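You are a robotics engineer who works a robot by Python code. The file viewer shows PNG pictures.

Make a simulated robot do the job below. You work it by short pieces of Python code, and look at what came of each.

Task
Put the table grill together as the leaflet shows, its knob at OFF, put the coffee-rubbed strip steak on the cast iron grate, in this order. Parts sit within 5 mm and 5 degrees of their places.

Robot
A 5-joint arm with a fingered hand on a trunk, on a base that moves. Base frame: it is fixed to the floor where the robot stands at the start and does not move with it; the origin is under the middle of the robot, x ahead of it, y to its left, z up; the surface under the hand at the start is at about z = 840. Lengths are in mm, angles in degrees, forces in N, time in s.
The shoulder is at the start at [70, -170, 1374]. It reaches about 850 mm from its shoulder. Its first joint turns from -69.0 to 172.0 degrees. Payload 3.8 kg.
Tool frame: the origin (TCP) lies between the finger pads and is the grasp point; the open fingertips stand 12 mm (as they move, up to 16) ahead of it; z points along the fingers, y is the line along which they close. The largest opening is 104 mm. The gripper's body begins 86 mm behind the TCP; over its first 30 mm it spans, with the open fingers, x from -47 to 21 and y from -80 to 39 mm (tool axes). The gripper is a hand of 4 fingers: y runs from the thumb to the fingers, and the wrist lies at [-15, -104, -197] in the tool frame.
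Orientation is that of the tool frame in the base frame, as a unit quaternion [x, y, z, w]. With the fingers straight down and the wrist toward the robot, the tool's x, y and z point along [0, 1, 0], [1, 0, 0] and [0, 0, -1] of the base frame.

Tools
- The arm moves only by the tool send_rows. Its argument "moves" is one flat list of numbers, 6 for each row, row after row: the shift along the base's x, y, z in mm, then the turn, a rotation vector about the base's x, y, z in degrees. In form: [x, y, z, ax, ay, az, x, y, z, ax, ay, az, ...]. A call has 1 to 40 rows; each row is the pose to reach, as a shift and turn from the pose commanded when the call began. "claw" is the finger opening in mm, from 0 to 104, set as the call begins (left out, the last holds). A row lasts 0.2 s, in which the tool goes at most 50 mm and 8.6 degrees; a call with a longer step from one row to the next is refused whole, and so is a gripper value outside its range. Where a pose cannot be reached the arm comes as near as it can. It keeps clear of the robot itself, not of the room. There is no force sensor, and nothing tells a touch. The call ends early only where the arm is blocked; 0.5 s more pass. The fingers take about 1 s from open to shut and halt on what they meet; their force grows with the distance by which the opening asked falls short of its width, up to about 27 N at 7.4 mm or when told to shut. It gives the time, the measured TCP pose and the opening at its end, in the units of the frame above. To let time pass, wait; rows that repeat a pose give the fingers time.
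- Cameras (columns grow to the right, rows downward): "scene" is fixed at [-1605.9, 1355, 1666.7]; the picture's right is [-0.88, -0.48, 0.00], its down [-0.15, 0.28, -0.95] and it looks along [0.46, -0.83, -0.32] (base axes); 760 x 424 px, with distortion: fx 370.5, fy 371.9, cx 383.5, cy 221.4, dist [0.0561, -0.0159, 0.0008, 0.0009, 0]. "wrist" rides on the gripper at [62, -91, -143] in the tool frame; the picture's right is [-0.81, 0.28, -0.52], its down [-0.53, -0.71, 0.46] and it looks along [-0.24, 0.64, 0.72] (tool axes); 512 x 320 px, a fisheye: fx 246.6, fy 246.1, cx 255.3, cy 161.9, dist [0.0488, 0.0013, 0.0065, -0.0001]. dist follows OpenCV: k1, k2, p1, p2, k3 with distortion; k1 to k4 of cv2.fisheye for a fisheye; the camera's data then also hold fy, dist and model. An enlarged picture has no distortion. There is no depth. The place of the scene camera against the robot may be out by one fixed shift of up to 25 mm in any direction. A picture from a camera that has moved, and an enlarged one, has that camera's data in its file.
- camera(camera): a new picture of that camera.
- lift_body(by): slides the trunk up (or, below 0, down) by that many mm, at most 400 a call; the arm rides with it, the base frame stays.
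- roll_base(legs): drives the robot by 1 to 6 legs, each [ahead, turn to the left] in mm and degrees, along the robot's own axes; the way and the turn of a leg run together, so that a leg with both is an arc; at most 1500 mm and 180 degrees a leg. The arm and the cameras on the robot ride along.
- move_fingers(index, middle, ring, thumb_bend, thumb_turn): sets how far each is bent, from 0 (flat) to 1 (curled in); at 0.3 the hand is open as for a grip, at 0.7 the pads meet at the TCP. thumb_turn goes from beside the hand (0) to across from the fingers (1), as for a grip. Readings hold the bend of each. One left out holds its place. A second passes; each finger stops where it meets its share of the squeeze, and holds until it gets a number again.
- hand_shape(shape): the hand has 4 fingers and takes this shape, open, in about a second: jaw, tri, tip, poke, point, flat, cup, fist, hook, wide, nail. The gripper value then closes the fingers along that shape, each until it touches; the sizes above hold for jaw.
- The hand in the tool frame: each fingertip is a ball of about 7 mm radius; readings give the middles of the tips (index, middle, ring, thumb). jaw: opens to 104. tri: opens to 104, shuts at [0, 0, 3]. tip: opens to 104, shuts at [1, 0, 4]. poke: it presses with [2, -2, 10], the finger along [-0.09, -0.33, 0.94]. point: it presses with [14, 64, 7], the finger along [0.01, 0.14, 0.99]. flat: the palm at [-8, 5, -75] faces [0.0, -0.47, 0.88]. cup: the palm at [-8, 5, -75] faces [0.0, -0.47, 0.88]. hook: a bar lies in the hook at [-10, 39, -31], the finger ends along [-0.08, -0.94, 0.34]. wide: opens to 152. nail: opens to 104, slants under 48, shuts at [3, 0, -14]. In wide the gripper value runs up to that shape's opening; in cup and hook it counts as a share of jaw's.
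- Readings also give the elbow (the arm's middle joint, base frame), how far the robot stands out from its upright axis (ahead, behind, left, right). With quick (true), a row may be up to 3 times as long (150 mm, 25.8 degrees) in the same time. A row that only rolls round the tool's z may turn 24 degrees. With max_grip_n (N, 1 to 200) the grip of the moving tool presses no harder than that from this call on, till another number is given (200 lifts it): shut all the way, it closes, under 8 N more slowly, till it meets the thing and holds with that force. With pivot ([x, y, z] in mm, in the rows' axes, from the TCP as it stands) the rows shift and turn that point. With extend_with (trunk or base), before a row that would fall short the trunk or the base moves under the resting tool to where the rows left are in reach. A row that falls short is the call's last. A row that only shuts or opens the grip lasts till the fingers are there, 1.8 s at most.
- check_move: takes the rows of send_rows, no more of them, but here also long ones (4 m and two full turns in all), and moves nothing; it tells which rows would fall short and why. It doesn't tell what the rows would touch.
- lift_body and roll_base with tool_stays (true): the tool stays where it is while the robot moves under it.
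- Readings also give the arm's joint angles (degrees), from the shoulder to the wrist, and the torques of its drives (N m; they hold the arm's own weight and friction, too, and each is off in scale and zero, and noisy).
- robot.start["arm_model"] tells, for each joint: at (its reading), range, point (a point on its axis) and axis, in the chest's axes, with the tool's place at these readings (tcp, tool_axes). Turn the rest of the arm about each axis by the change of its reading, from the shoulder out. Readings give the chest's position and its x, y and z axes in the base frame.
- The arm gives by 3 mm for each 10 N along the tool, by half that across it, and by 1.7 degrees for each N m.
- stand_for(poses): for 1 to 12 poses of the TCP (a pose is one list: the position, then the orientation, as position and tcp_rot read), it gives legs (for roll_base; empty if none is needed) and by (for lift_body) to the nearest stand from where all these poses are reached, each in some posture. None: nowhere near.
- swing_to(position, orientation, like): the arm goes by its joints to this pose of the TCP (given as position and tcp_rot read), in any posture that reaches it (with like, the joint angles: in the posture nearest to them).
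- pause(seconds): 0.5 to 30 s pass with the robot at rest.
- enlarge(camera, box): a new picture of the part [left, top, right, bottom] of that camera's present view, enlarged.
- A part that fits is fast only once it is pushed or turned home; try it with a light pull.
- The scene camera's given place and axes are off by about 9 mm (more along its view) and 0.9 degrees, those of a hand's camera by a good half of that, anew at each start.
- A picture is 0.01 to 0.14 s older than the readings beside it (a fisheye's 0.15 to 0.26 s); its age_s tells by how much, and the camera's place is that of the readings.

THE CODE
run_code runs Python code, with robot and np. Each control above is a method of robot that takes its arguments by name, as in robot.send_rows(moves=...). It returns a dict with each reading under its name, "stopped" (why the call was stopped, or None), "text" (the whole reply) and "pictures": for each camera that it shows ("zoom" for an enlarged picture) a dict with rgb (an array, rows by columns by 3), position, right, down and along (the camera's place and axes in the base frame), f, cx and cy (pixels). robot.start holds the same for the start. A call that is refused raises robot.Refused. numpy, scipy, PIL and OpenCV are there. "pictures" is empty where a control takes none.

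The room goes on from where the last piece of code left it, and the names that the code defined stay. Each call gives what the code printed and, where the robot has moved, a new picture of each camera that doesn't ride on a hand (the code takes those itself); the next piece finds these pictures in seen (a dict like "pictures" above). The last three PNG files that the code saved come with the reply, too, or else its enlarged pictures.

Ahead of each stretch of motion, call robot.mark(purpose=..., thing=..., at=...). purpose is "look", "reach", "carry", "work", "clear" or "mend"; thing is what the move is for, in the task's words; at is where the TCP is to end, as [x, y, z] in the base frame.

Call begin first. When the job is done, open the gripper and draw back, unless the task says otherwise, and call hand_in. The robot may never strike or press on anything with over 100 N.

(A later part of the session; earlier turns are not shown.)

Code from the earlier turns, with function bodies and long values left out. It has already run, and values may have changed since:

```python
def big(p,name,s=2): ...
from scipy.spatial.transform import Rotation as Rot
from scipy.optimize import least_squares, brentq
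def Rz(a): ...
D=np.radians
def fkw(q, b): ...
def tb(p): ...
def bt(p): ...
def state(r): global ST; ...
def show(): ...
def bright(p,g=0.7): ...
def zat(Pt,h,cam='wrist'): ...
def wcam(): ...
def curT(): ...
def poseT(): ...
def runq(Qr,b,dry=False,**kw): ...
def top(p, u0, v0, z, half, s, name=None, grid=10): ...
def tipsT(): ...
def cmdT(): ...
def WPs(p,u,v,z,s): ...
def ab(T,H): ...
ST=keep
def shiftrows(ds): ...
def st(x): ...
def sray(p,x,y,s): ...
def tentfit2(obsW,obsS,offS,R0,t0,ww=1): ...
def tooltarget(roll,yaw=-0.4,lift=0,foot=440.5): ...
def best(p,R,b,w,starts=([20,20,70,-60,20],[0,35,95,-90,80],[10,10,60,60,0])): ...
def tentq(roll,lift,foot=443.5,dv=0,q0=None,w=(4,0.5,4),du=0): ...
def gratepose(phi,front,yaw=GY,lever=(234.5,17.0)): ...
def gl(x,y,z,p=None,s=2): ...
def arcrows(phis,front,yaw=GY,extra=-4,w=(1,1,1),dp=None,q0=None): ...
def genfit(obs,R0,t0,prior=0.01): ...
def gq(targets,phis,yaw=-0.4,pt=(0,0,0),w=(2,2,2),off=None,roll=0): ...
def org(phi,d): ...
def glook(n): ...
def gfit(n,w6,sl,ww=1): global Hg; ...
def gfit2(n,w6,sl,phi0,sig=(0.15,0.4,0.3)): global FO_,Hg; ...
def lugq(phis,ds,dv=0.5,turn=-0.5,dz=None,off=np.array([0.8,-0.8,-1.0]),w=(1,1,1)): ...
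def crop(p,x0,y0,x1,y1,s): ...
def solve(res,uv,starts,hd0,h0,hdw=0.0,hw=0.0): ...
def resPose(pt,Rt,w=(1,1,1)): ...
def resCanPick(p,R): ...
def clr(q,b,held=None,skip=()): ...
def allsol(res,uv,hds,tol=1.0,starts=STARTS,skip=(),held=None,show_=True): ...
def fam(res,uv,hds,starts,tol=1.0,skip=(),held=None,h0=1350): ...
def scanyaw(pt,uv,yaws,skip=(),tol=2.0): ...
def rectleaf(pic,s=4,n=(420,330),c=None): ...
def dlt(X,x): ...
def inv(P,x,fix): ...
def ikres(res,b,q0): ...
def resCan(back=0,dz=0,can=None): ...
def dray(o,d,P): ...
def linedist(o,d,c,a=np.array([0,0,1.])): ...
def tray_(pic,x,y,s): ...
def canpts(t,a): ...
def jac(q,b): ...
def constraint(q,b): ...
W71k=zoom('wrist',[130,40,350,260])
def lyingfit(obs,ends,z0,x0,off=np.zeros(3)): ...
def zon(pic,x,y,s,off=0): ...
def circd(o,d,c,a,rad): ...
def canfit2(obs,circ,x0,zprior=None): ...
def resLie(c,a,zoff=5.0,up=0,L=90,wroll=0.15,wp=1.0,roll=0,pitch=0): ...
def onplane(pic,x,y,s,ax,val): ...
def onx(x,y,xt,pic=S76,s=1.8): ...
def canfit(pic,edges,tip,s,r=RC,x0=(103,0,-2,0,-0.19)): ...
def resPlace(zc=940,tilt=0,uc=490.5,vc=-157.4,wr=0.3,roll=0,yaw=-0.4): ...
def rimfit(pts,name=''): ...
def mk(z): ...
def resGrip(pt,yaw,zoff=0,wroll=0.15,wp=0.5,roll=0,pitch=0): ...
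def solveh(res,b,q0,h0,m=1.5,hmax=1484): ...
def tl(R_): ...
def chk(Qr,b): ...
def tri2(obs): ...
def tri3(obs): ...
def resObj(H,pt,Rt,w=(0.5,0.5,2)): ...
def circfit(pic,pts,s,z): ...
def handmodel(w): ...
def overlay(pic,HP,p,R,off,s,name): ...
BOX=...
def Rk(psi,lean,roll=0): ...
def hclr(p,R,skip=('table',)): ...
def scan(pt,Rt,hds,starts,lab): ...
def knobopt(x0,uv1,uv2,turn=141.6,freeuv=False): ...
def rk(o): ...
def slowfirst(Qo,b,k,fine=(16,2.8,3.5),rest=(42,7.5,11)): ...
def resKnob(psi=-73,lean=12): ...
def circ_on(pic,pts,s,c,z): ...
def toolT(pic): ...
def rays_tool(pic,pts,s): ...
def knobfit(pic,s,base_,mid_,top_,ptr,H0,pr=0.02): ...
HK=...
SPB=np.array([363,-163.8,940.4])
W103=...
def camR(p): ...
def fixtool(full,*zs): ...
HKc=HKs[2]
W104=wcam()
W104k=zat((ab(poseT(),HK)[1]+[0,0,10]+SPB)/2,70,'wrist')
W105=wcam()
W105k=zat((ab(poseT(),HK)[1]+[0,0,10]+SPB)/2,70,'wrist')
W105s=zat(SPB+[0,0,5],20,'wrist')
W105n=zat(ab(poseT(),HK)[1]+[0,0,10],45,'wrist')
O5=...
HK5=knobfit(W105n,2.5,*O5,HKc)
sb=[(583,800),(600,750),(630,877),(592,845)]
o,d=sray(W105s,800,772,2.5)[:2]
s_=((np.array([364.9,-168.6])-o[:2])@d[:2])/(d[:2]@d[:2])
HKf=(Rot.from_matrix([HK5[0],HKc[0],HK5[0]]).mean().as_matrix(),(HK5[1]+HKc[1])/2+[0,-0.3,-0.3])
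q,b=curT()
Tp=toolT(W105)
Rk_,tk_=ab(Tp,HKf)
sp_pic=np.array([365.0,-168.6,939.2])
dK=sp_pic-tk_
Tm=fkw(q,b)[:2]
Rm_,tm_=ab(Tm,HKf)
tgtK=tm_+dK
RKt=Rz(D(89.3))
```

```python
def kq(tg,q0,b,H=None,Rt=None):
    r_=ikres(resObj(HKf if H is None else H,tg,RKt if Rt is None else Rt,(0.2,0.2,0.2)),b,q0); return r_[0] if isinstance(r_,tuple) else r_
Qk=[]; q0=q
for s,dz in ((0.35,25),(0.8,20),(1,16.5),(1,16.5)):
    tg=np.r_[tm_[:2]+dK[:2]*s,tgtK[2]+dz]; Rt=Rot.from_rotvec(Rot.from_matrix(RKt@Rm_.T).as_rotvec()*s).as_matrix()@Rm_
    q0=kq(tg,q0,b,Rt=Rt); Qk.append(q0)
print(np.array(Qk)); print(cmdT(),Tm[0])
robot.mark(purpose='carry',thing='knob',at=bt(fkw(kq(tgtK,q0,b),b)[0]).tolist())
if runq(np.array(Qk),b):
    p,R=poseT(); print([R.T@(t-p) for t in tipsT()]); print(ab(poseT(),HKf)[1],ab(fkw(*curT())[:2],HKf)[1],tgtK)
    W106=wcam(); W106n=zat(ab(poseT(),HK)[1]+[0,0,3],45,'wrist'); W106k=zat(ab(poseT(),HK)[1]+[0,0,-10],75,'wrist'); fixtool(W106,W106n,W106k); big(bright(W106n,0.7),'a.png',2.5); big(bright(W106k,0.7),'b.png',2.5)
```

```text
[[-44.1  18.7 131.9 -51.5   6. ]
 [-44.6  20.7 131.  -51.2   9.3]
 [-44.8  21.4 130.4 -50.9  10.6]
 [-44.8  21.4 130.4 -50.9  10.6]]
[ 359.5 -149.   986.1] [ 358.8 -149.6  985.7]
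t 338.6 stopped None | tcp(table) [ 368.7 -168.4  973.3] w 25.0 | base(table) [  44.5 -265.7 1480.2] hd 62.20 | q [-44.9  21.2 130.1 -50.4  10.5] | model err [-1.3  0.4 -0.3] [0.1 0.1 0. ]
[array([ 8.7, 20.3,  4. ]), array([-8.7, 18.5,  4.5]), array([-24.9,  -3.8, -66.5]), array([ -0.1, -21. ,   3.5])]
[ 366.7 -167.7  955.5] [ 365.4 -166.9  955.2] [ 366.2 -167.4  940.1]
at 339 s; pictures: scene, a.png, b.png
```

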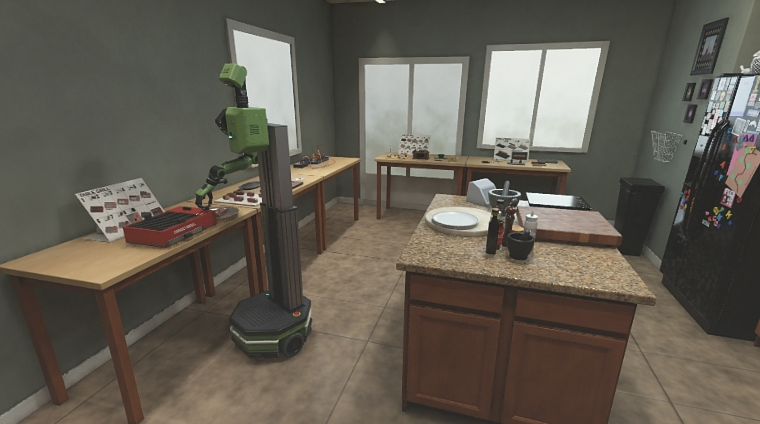

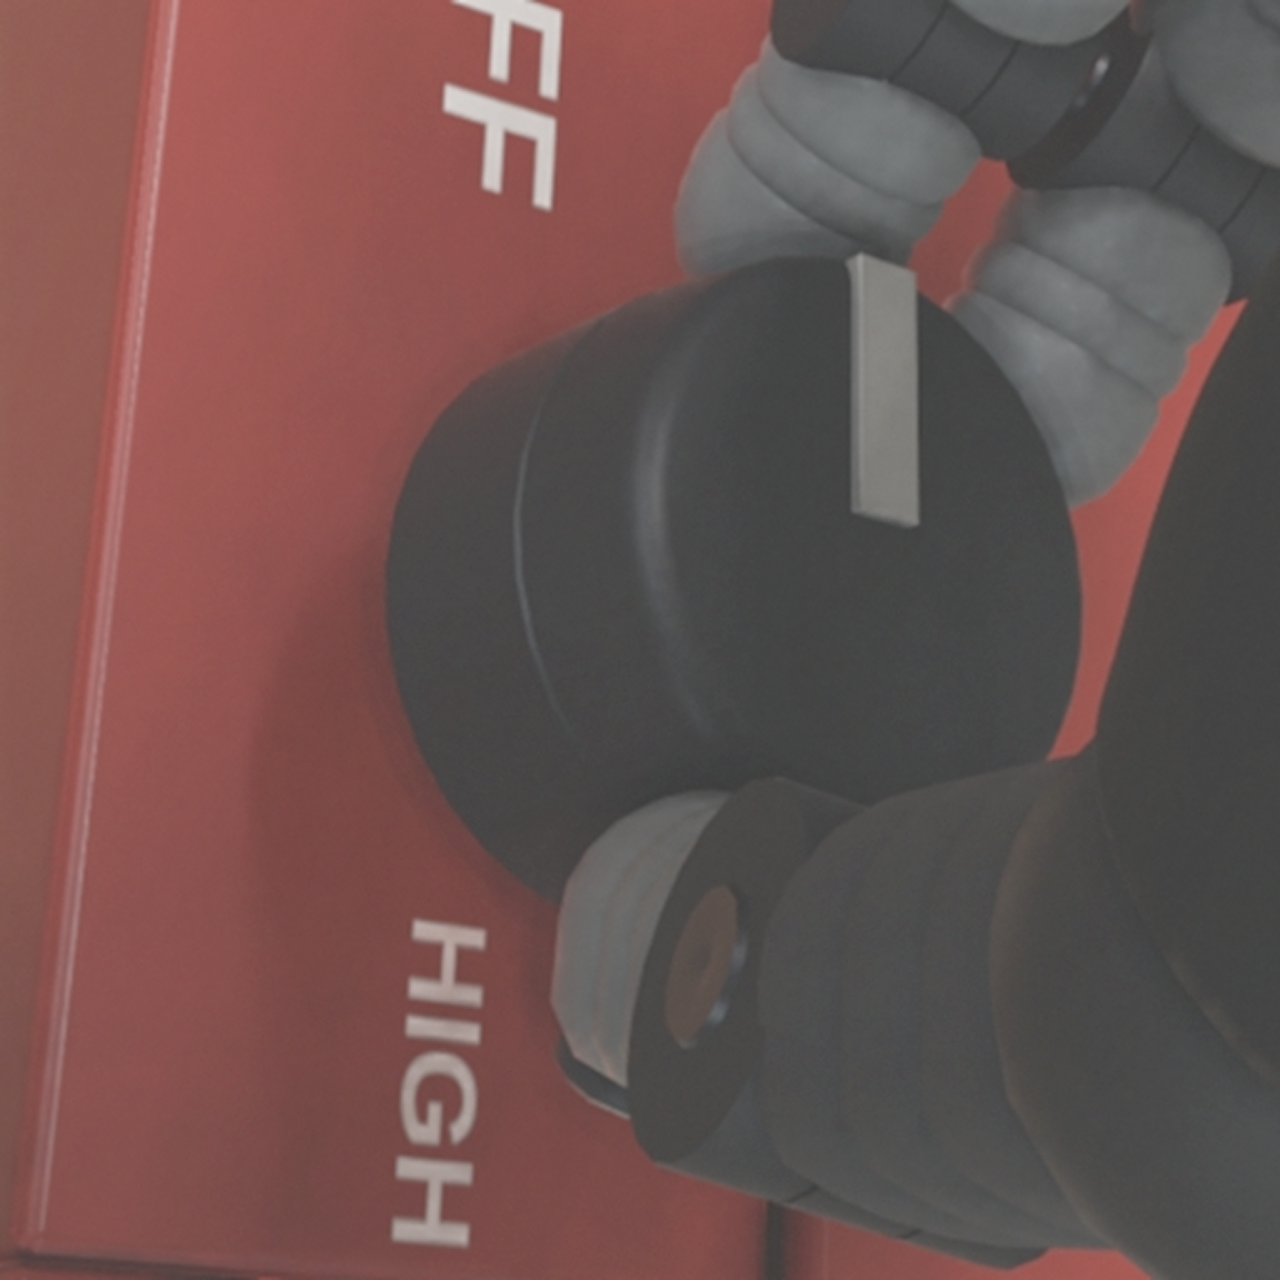

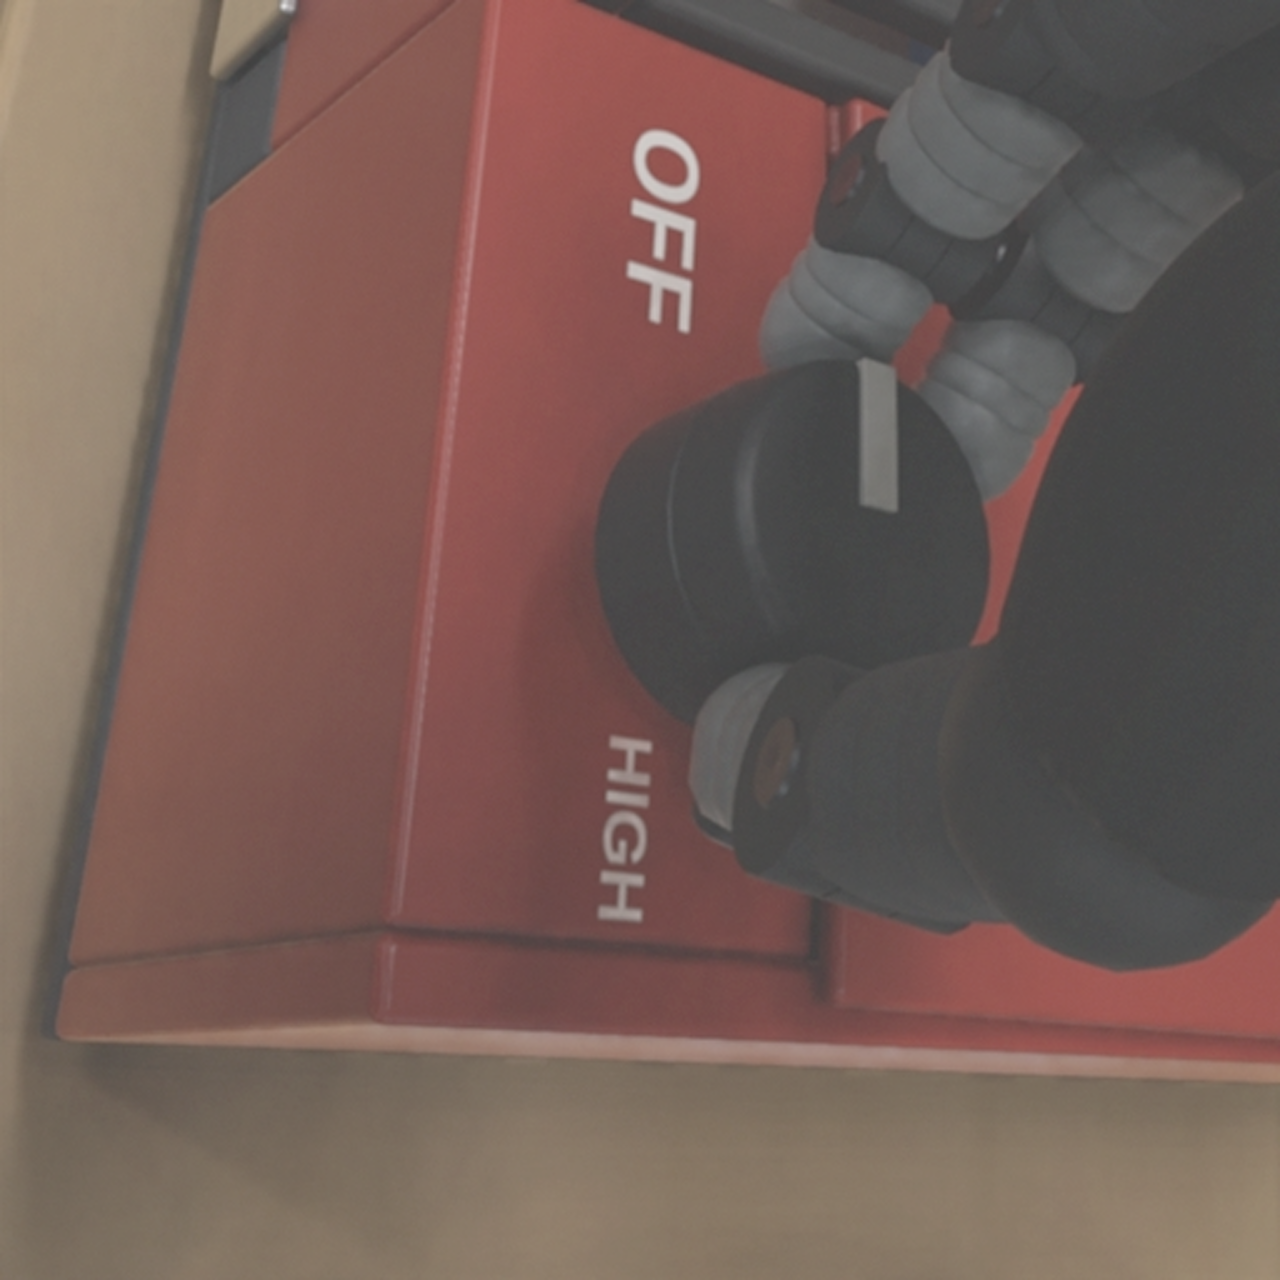

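```python
O6=([(386,580),(394,510),(427,430),(392,655),(417,745),(467,830),(517,880),(558,903)],[(585,333),(546,395),(518,505),(522,595),(545,690),(580,755)],[(645,515),(662,378),(730,283),(812,256),(987,340),(1042,420),(1073,520),(1082,628),(1065,722),(675,675),(715,745)],[(859,512),(920,526),(916,271),(861,253)])
HK6=knobfit(W106n,2.5,*O6,HKf); print(toolT(W106)[0])
for z in (938.4,939.4,940.4):
    a=WPs(W106n,414,919,z,2.5); c_=WPs(W106n,392,1243,z,2.5); print(z,a,c_,np.linalg.norm(a-c_),'spindle',a[:2]+[3.3,20.2], 'corners',WPs(W106k,397,927,z,2.5),WPs(W106k,812,960,z,2.5),'OFF',WPs(W106k,688,333,z,2.5),WPs(W106k,628,262,z,2.5))
print(ab(toolT(W106),HKf)[1])
```

```text
rms 0.29 d rot [-0.  -0.6  0.4] d t [0.2 0.4 0.1] | world [ 365.1 -167.5  955.4] [89.4 -0.7 -0.6]
[ 367.1 -168.7  973.3]
938.4 [ 362.2 -182.5  938.4] [ 362.1 -200.2  938.4] 17.73881742151961 spindle [ 365.5 -162.3] corners [ 340.4 -202.3  938.4] [ 389.3 -202.6  938.4] OFF [ 369.4 -136.1  938.4] [ 360.6 -129.6  938.4]
939.4 [ 361.6 -182.7  939.4] [ 361.5 -200.3  939.4] 17.633507341199554 spindle [ 364.9 -162.5] corners [ 339.9 -202.3  939.4] [ 388.5 -202.7  939.4] OFF [ 368.7 -136.6  939.4] [ 359.9 -130.1  939.4]
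940.4 [ 361.  -182.9  940.4] [ 360.8 -200.4  940.4] 17.52819726087944 spindle [ 364.3 -162.7] corners [ 339.4 -202.4  940.4] [ 387.7 -202.8  940.4] OFF [ 368.  -137.1  940.4] [ 359.3 -130.6  940.4]
[ 365.1 -167.9  955.5]
at 339 s; pictures: none, as the robot has not moved
```

```python
state(robot.pause(seconds=0.5)); show()
W107=wcam(); W107n=zat(ab(poseT(),HK)[1]+[0,0,3],45,'wrist'); W107k=zat(ab(poseT(),HK)[1]+[0,0,-10],75,'wrist'); fixtool(W107,W107n,W107k); big(bright(W107n,0.7),'a.png',2.5); big(bright(W107k,0.7),'b.png',2.5)
print(toolT(W107)[0],W107['age_s'],W106['age_s'],W105['age_s'])
```

```text
t 339.1 stopped None | tcp(table) [ 368.8 -168.1  973.4] w 25.0 | base(table) [  44.7 -265.8 1480.2] hd 62.20 | q [-44.9  21.2 130.1 -50.4  10.5] | model err [-1.2  0.  -0.4] [-0.   0.   0.1]
[ 367.2 -168.4  973.4] 0.218 0.24 0.218
at 339 s; pictures: scene, a.png, b.png
```

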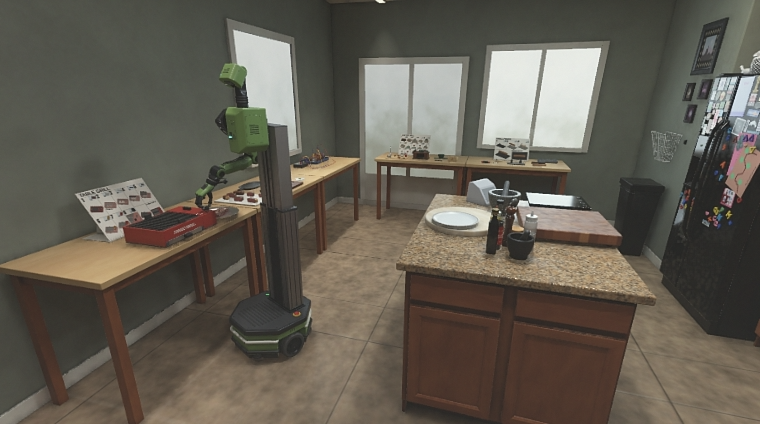

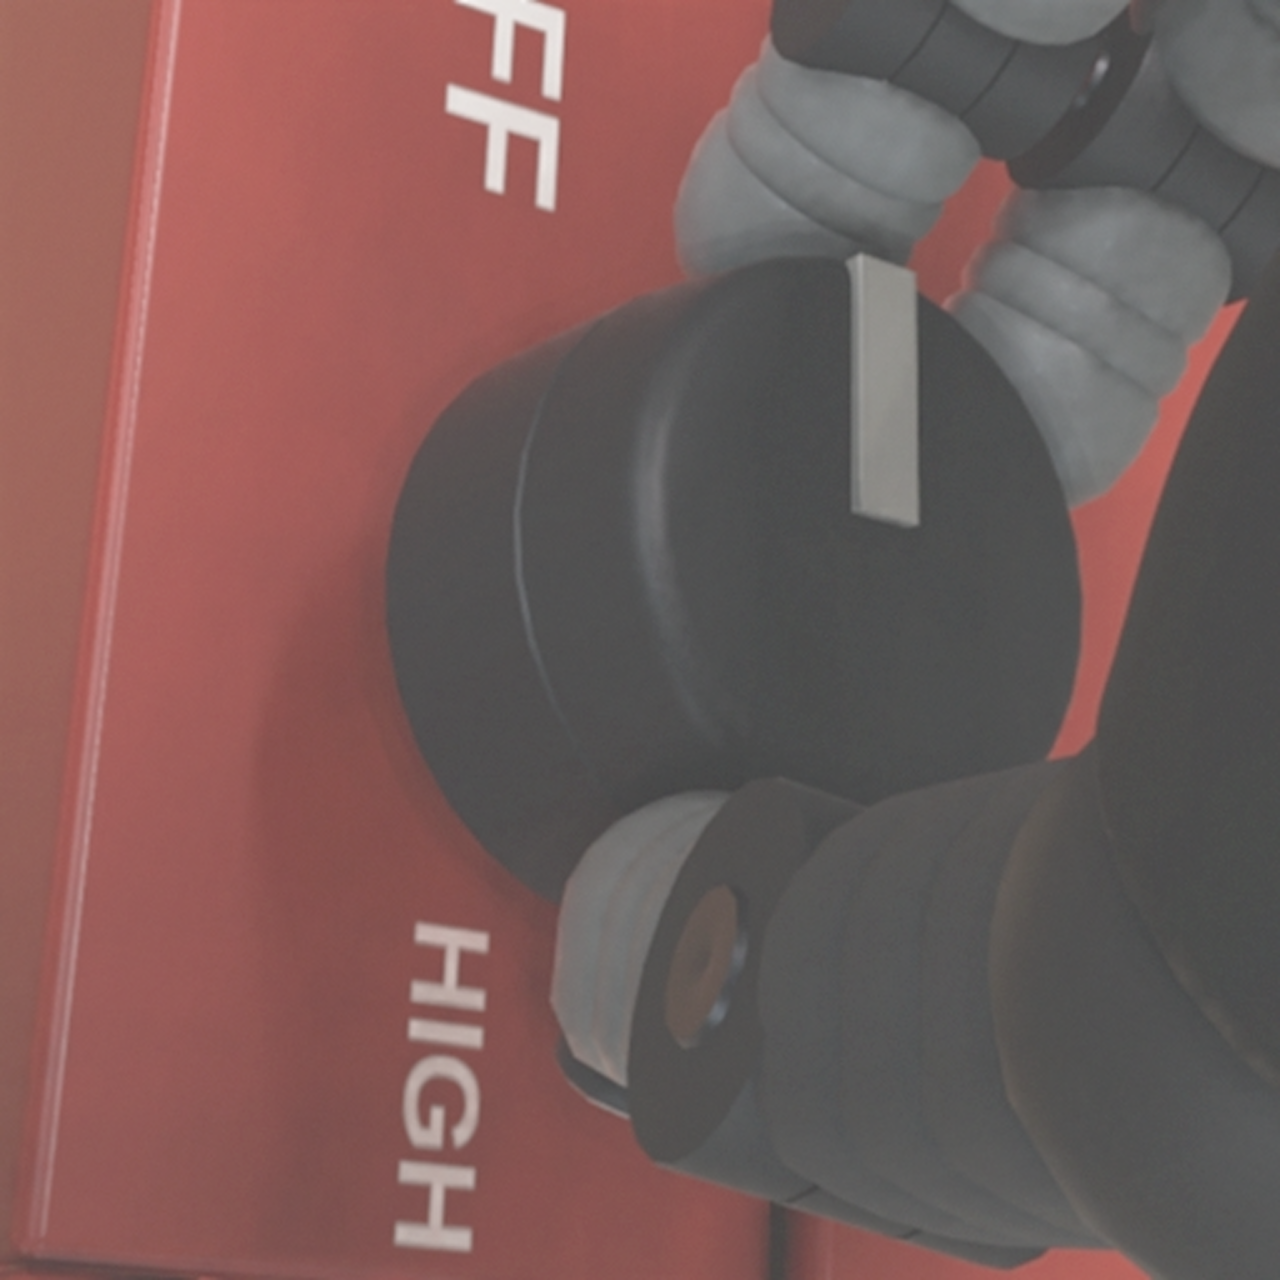

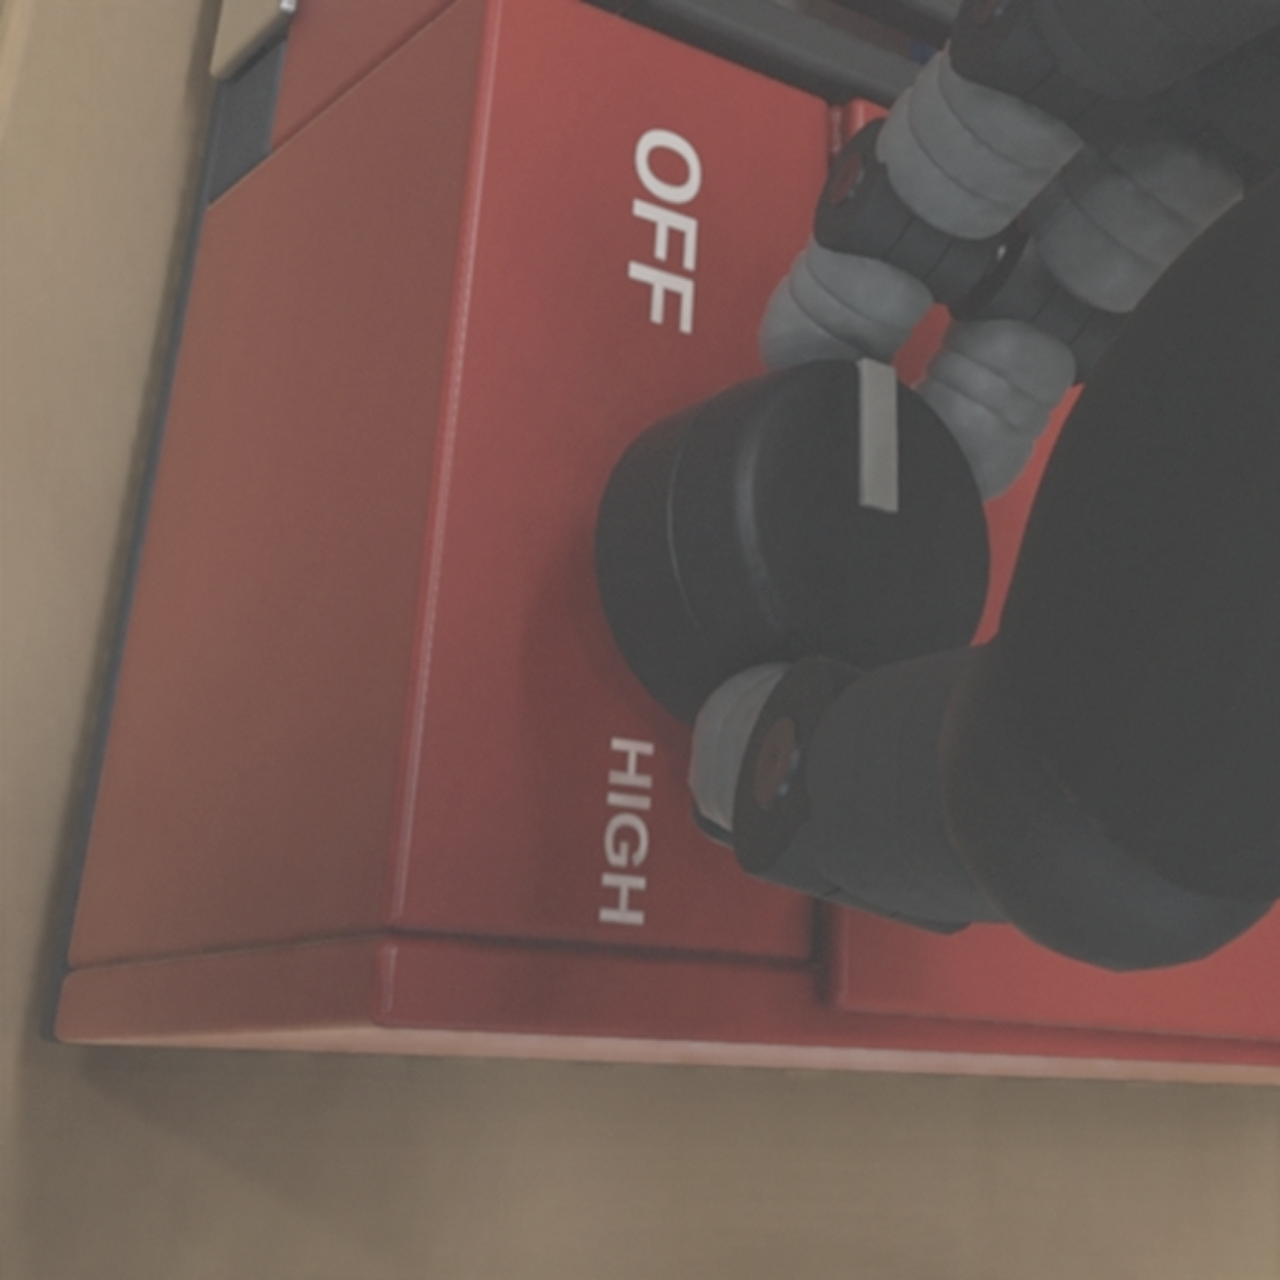

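```python
q,b=curT()
a=WPs(W107n,417,922,940.0,2.5); spn=a[:2]+[3.0,20.2]; kn=(ab(toolT(W107),HK6)[1]+ab(toolT(W107),HKf)[1])/2; print(spn,kn)
dd=spn-kn[:2]; print(dd)
mv=shiftrows([[dd[0],dd[1],-0.5],[dd[0],dd[1],-2],[dd[0],dd[1],-5],[dd[0],dd[1],-8],[dd[0],dd[1],-8]])
c_=robot.check_move(moves=mv)['text'].split('\n')[0]; print(c_)
if 'every row' in c_:
    robot.mark(purpose='work',thing='knob',at=bt(poseT()[0]+[dd[0],dd[1],-15]).tolist())
    state(robot.send_rows(moves=mv)); show()
    p,R=poseT(); print([R.T@(t-p) for t in tipsT()]); print(ab(poseT(),HKf)[1],ab(fkw(*curT())[:2],HKf)[1],cmdT()); print(ST['text'].split('joint torques')[1][:60])
    W108=wcam(); W108n=zat(ab(poseT(),HK)[1]+[0,0,3],45,'wrist'); fixtool(W108,W108n); big(bright(W108n,0.7),'a.png',2.5)
```

```text
[ 364.7 -162.5] [ 365.2 -167.4  955.6]
[-0.5  4.9]
every row is in reach
t 340.2 stopped None | tcp(table) [ 366.6 -163.1  966.5] w 25.0 | base(table) [  44.5 -265.5 1480.2] hd 62.20 | q [-43.8  19.4 128.6 -49.9   8.6] | model err [-0.2  0.2 -0.5] [-0.  -0.   0.2]
[array([ 8.7, 20.3,  4. ]), array([-8.7, 18.5,  4.5]), array([-24.9,  -3.8, -66.5]), array([ -0.1, -21. ,   3.5])]
[ 364.6 -162.3  948.7] [ 364.4 -162.1  948.2] [ 367.6 -163.3  966.5]
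: [-2.46, 1.94, -1.12, 5.09, 0.07, 0.87, 0.17]
elbow: [345.6
at 340 s; pictures: scene, a.png
```

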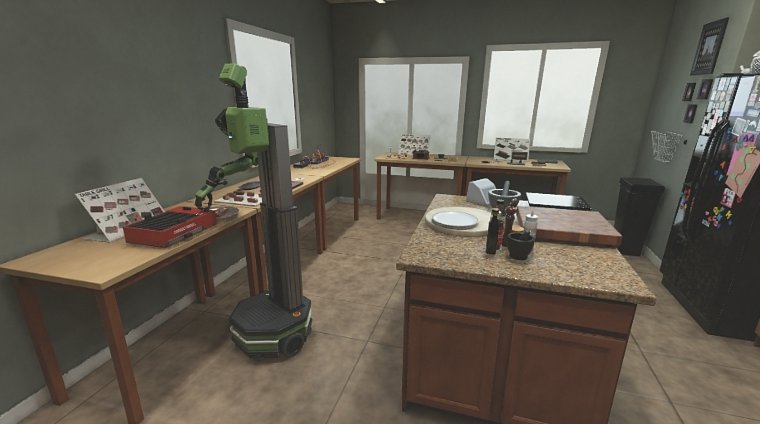

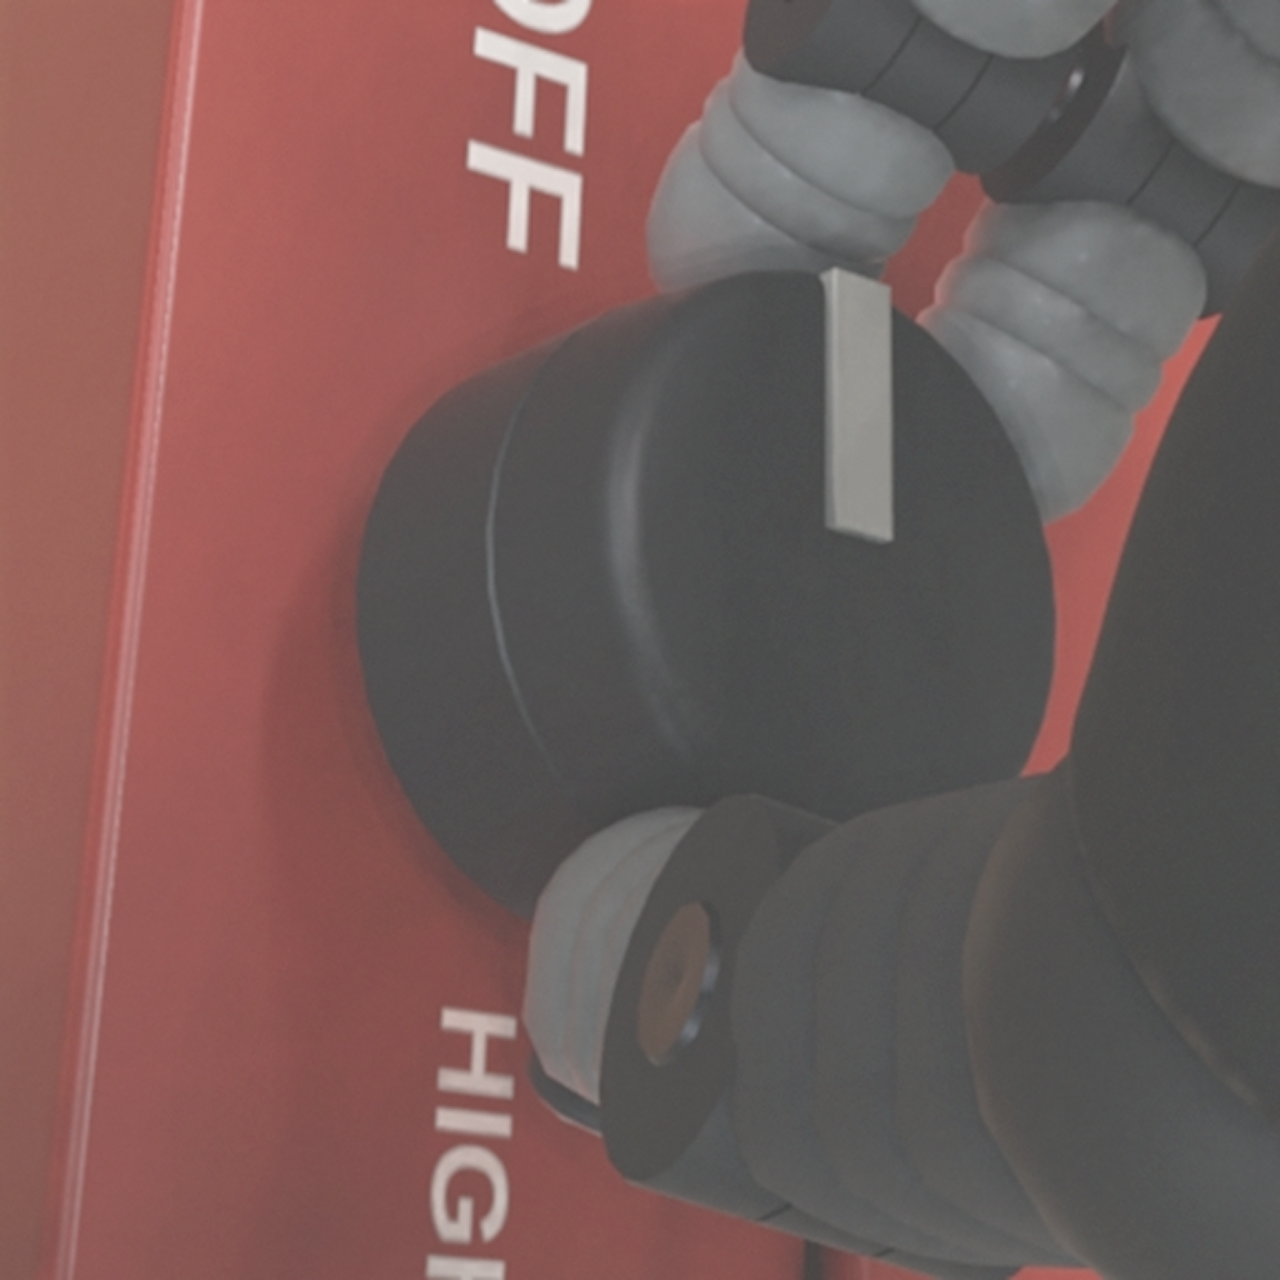

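```python
mv=shiftrows([[0,0,-3],[0,0,-6],[0,0,-9],[0,0,-12],[0,0,-12]])
c_=robot.check_move(moves=mv)['text'].split('\n')[0]; print(c_)
if 'every row' in c_:
    state(robot.send_rows(moves=mv)); show()
    p,R=poseT(); print([R.T@(t-p) for t in tipsT()]); print(ab(poseT(),HKf)[1],ab(fkw(*curT())[:2],HKf)[1],cmdT()); print(ST['text'].split('joint torques')[1][:60])
    W109=wcam(); W109n=zat(ab(poseT(),HK)[1]+[0,0,3],45,'wrist'); fixtool(W109,W109n); big(bright(W109n,0.7),'a.png',2.5)
```

```text
every row is in reach
t 341.5 stopped None | tcp(table) [ 367.7 -163.6  958.4] w 25.1 | base(table) [  42.7 -266.1 1480.7] hd 62.20 | q [-43.3  18.6 126.6 -48.2   7.9] | model err [-2.8  0.3 -1. ] [-0.  0. -0.]
[array([ 8.4, 20.6,  3.9]), array([-8.8, 18.8,  3.2]), array([-24.9,  -3.8, -66.5]), array([  0. , -21.9,   3.3])]
[ 365.7 -162.7  940.6] [ 363.1 -161.8  939.6] [ 367.4 -163.9  954.3]
: [-3.52, 1.91, -1.12, 3.45, 0.06, 0.21, 0.13]
elbow: [337.9
at 342 s; pictures: scene, a.png
```

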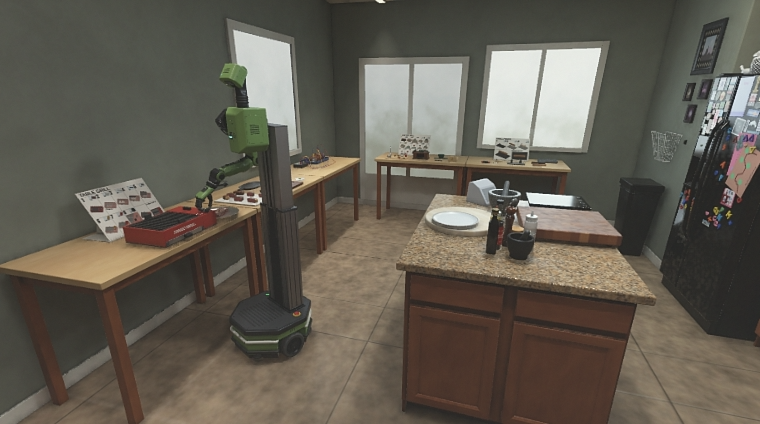

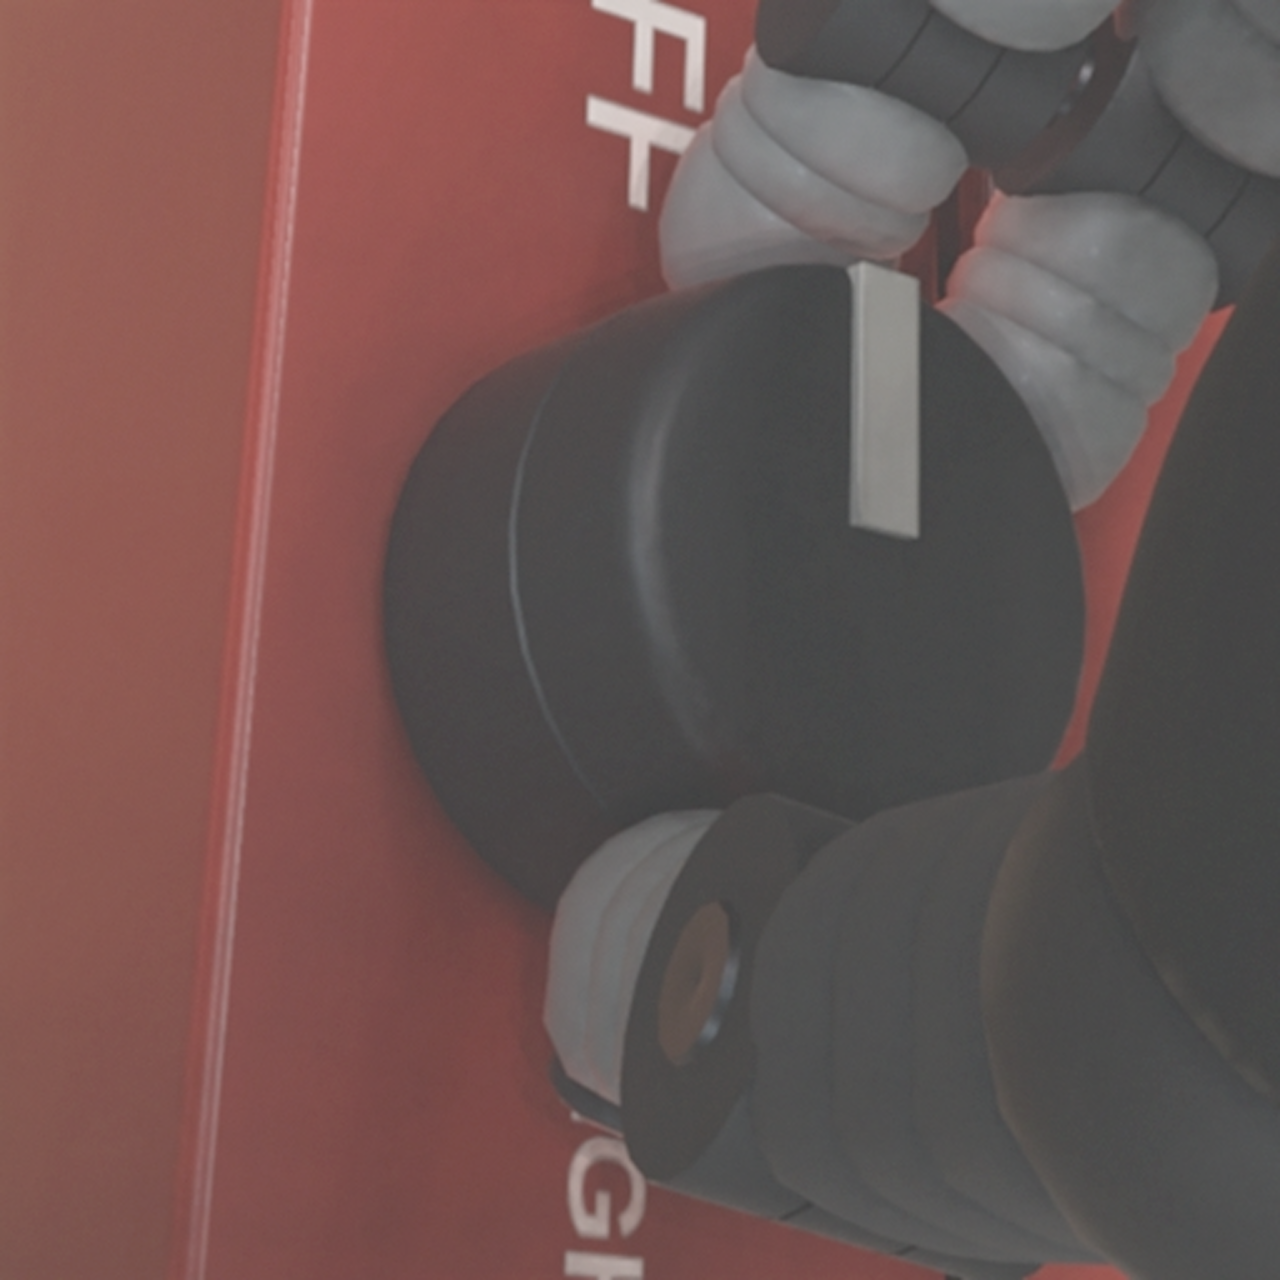

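```python
O9=([(383,590),(392,515),(425,435),(389,665),(414,755),(463,838),(512,888),(552,912)],[(585,333),(543,400),(513,515),(517,610),(540,700),(585,780)],[(641,525),(658,388),(728,292),(810,265),(990,350),(1045,430),(1077,530),(1086,638),(1068,735),(672,690),(715,762)],[(856,524),(919,538),(920,279),(863,263)])
HK9=knobfit(W109n,2.5,*O9,HK6); print(toolT(W109)[0])
print('ref F corners',WPs(W107n,448,84,940,2.5),WPs(W107n,501,194,940,2.5))
for z in (939,940,941): print(z,WPs(W109n,589,95,z,2.5),WPs(W109n,646,210,z,2.5),'edge',WPs(W109n,300,20,z,2.5),WPs(W109n,200,1250,z,2.5))
print('ref edge',WPs(W107n,171,20,940,2.5),WPs(W107n,42,1200,940,2.5))
```

```text
rms 0.26 d rot [-0.8 -0.5 -0.7] d t [-0.6 -0.7 -1.3] | world [ 363.3 -163.1  941.4] [88.8 -1.4 -1.4]
[ 365.3 -163.6  957.9]
ref F corners [ 360.  -129.9  940. ] [ 364.6 -136.4  940. ]
939 [ 360.3 -130.   939. ] [ 364.9 -136.4  939. ] edge [ 339.7 -131.2  939. ] [ 339.9 -197.6  939. ]
940 [ 359.6 -130.5  940. ] [ 364.2 -136.9  940. ] edge [ 339.1 -131.7  940. ] [ 339.4 -197.7  940. ]
941 [ 358.9 -131.1  941. ] [ 363.5 -137.4  941. ] edge [ 338.5 -132.3  941. ] [ 338.8 -197.8  941. ]
ref edge [ 339.9 -131.5  940. ] [ 339.7 -199.4  940. ]
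at 342 s; pictures: none, as the robot has not moved
```

```python
mv=shiftrows([[0,0,-3],[0,0,-6],[0,0,-6]])
c_=robot.check_move(moves=mv)['text'].split('\n')[0]; print(c_)
if 'every row' in c_:
    state(robot.send_rows(moves=mv,max_grip_n=16)); show()
    p,R=poseT(); print([R.T@(t-p) for t in tipsT()]); print(ab(poseT(),HK9)[1],ab(fkw(*curT())[:2],HK9)[1],cmdT()); print(ST['text'].split('joint torques')[1][:60])
    W110=wcam(); W110n=zat(ab(poseT(),HK)[1]+[0,0,3],45,'wrist'); fixtool(W110,W110n); big(bright(W110n,0.7),'a.png',2.5)
```

```text
every row is in reach
t 342.2 stopped None | tcp(table) [ 366.6 -162.8  956.8] w 26.4 | base(table) [  41.5 -266.8 1480.4] hd 62.20 | q [-43.1  18.5 126.2 -47.7   7.8] | model err [-2.1  0.6 -0.9] [0. 0. 0.]
[array([ 8.5, 19.1,  3.2]), array([-8.8, 18.8,  3.2]), array([-24.9,  -3.8, -66.5]), array([ -1.3, -22.1,   2.4])]
[ 364.7 -162.2  940.3] [ 362.7 -161.2  939.4] [ 367.3 -163.6  948.1]
: [-3.43, 0.52, -1.32, 1.03, 0.1, -0.22, 0.07]
elbow: [337.4
at 342 s; pictures: scene, a.png
```

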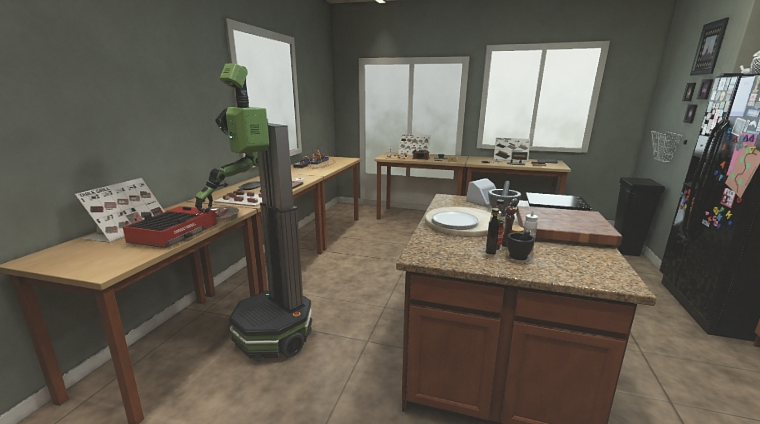

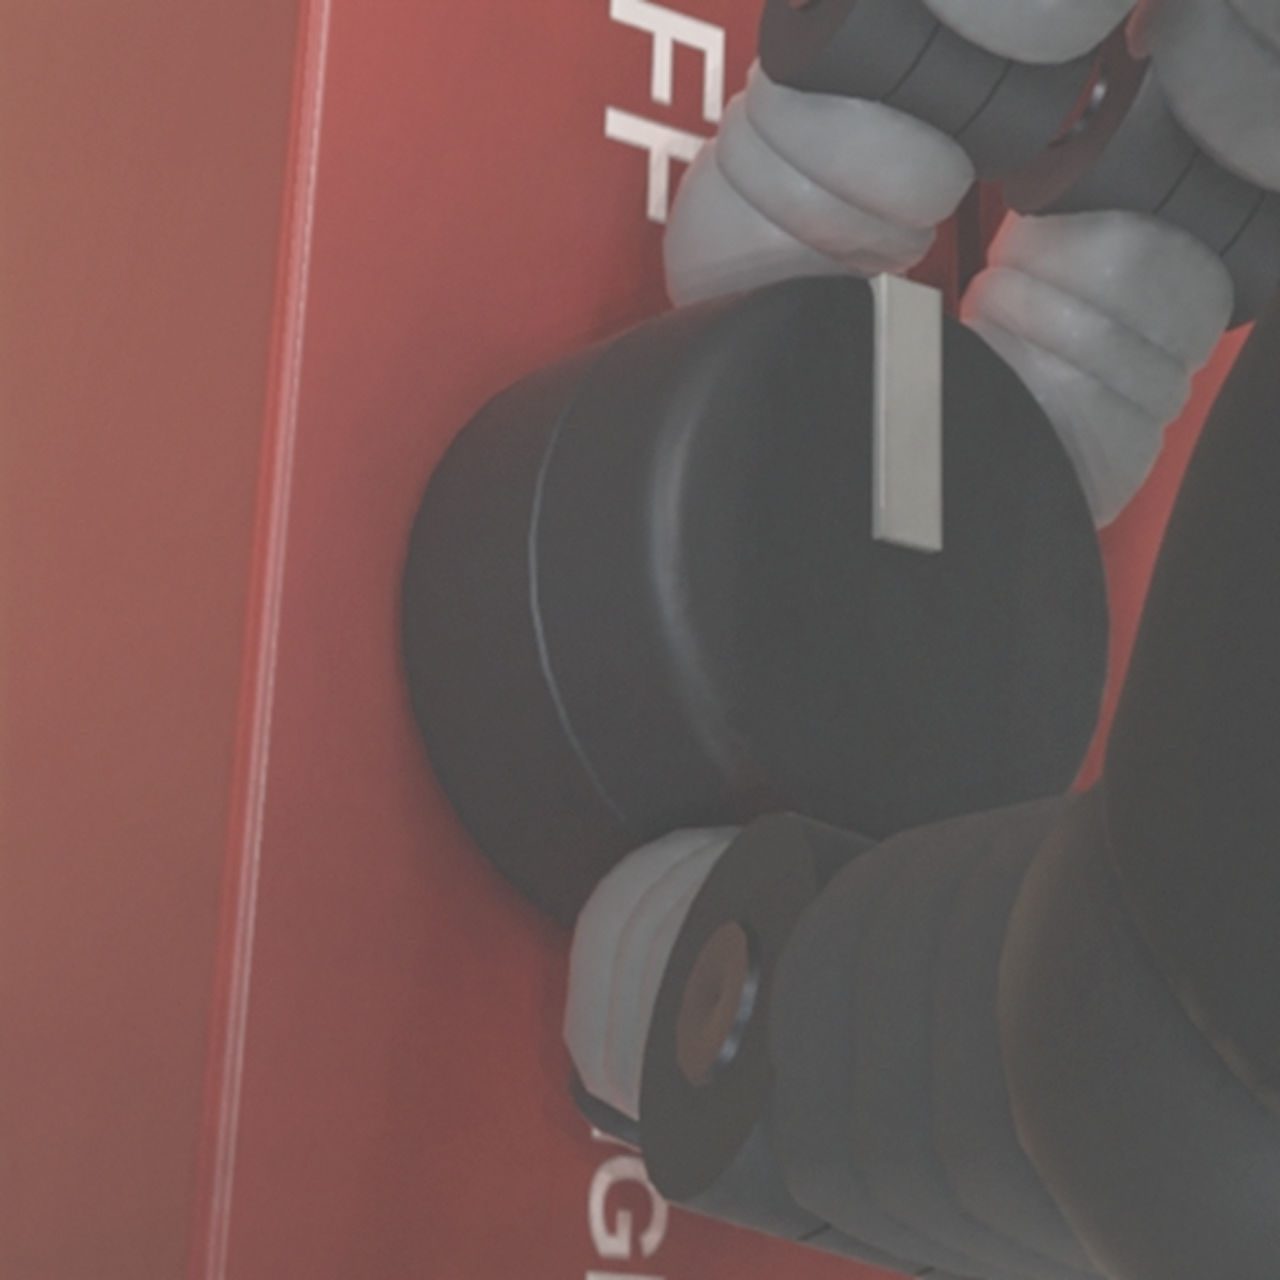

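```python
mv=shiftrows([[0,0,5],[0,0,10],[0,0,13],[0,0,13]])
c_=robot.check_move(moves=mv)['text'].split('\n')[0]; print(c_)
if 'every row' in c_:
    state(robot.send_rows(moves=mv)); show()
    p,R=poseT(); print([R.T@(t-p) for t in tipsT()]); print(ab(poseT(),HK9)[1],ab(fkw(*curT())[:2],HK9)[1],cmdT()); print(ST['text'].split('joint torques')[1][:60])
    W111=wcam(); W111n=zat(ab(poseT(),HK)[1]+[0,0,3],45,'wrist'); fixtool(W111,W111n); big(bright(W111n,0.7),'a.png',2.5)
```

```text
every row is in reach
t 343.2 stopped None | tcp(table) [ 366.8 -164.   959.5] w 23.9 | base(table) [  44.8 -265.9 1482.1] hd 62.22 | q [-43.6  19.  127.3 -48.9   8.2] | model err [ 0.2 -0.1  2. ] [ 0.1 -0.   0.1]
[array([ 8.8, 21.4,  3.7]), array([-9.3, 17.6,  4.3]), array([-24.9,  -3.8, -66.5]), array([  1.2, -21.2,   3.7])]
[ 364.9 -163.6  943. ] [ 365.  -163.7  945. ] [ 367.5 -163.4  961.4]
: [-1.27, 2.46, -1.2, 7.12, 0.05, 1.4, 0.04]
elbow: [341.4,
at 343 s; pictures: scene, a.png
```

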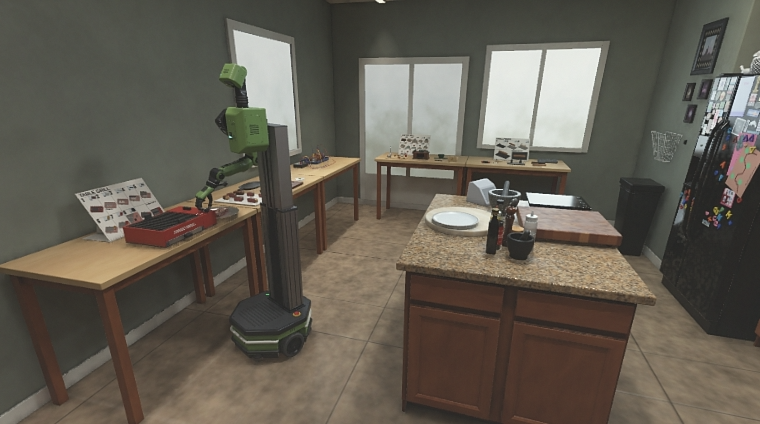

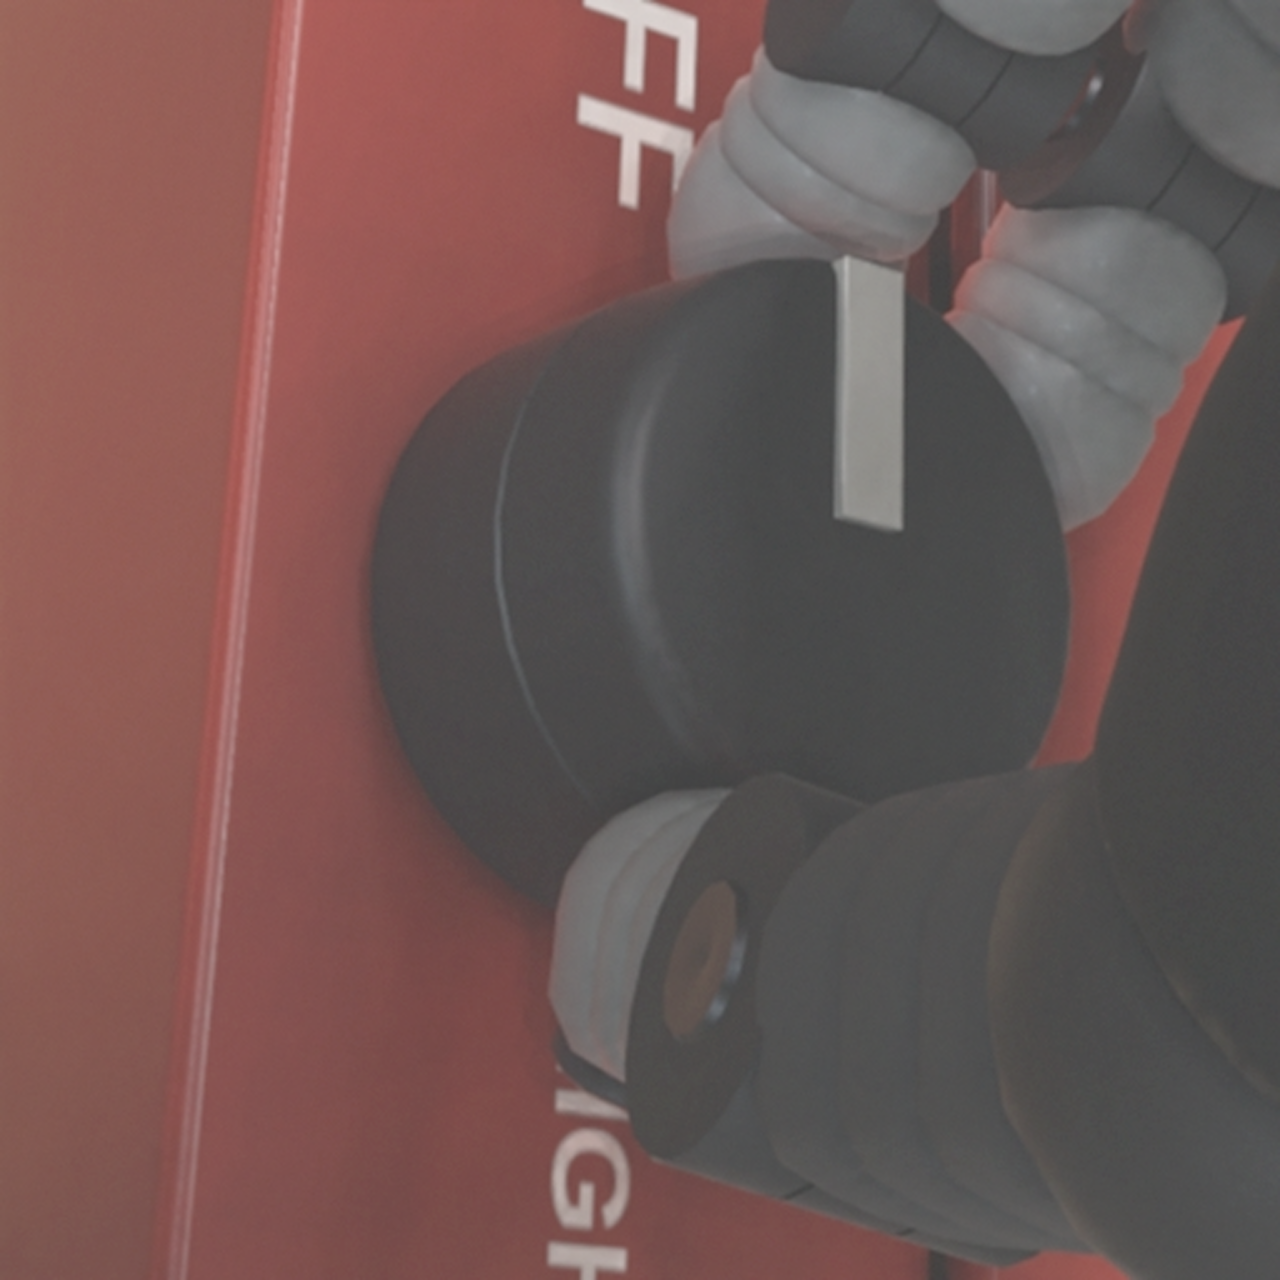

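```python
top(W71k,470,-385,868,160,4,'a.png',grid=20)
big(bright(W71k,0.8),'b.png',2.5)
print(toolT(W71k)[0], tb(np.array(W71k['position'])))
S112=zat([460,-385,865],28,'scene'); big(S112,'c.png',2)
```

```text
[ 439.5 -513.  1016.5] [ 314.3 -515.6 1147.6]
at 343 s; pictures: a.png, b.png, c.png
```

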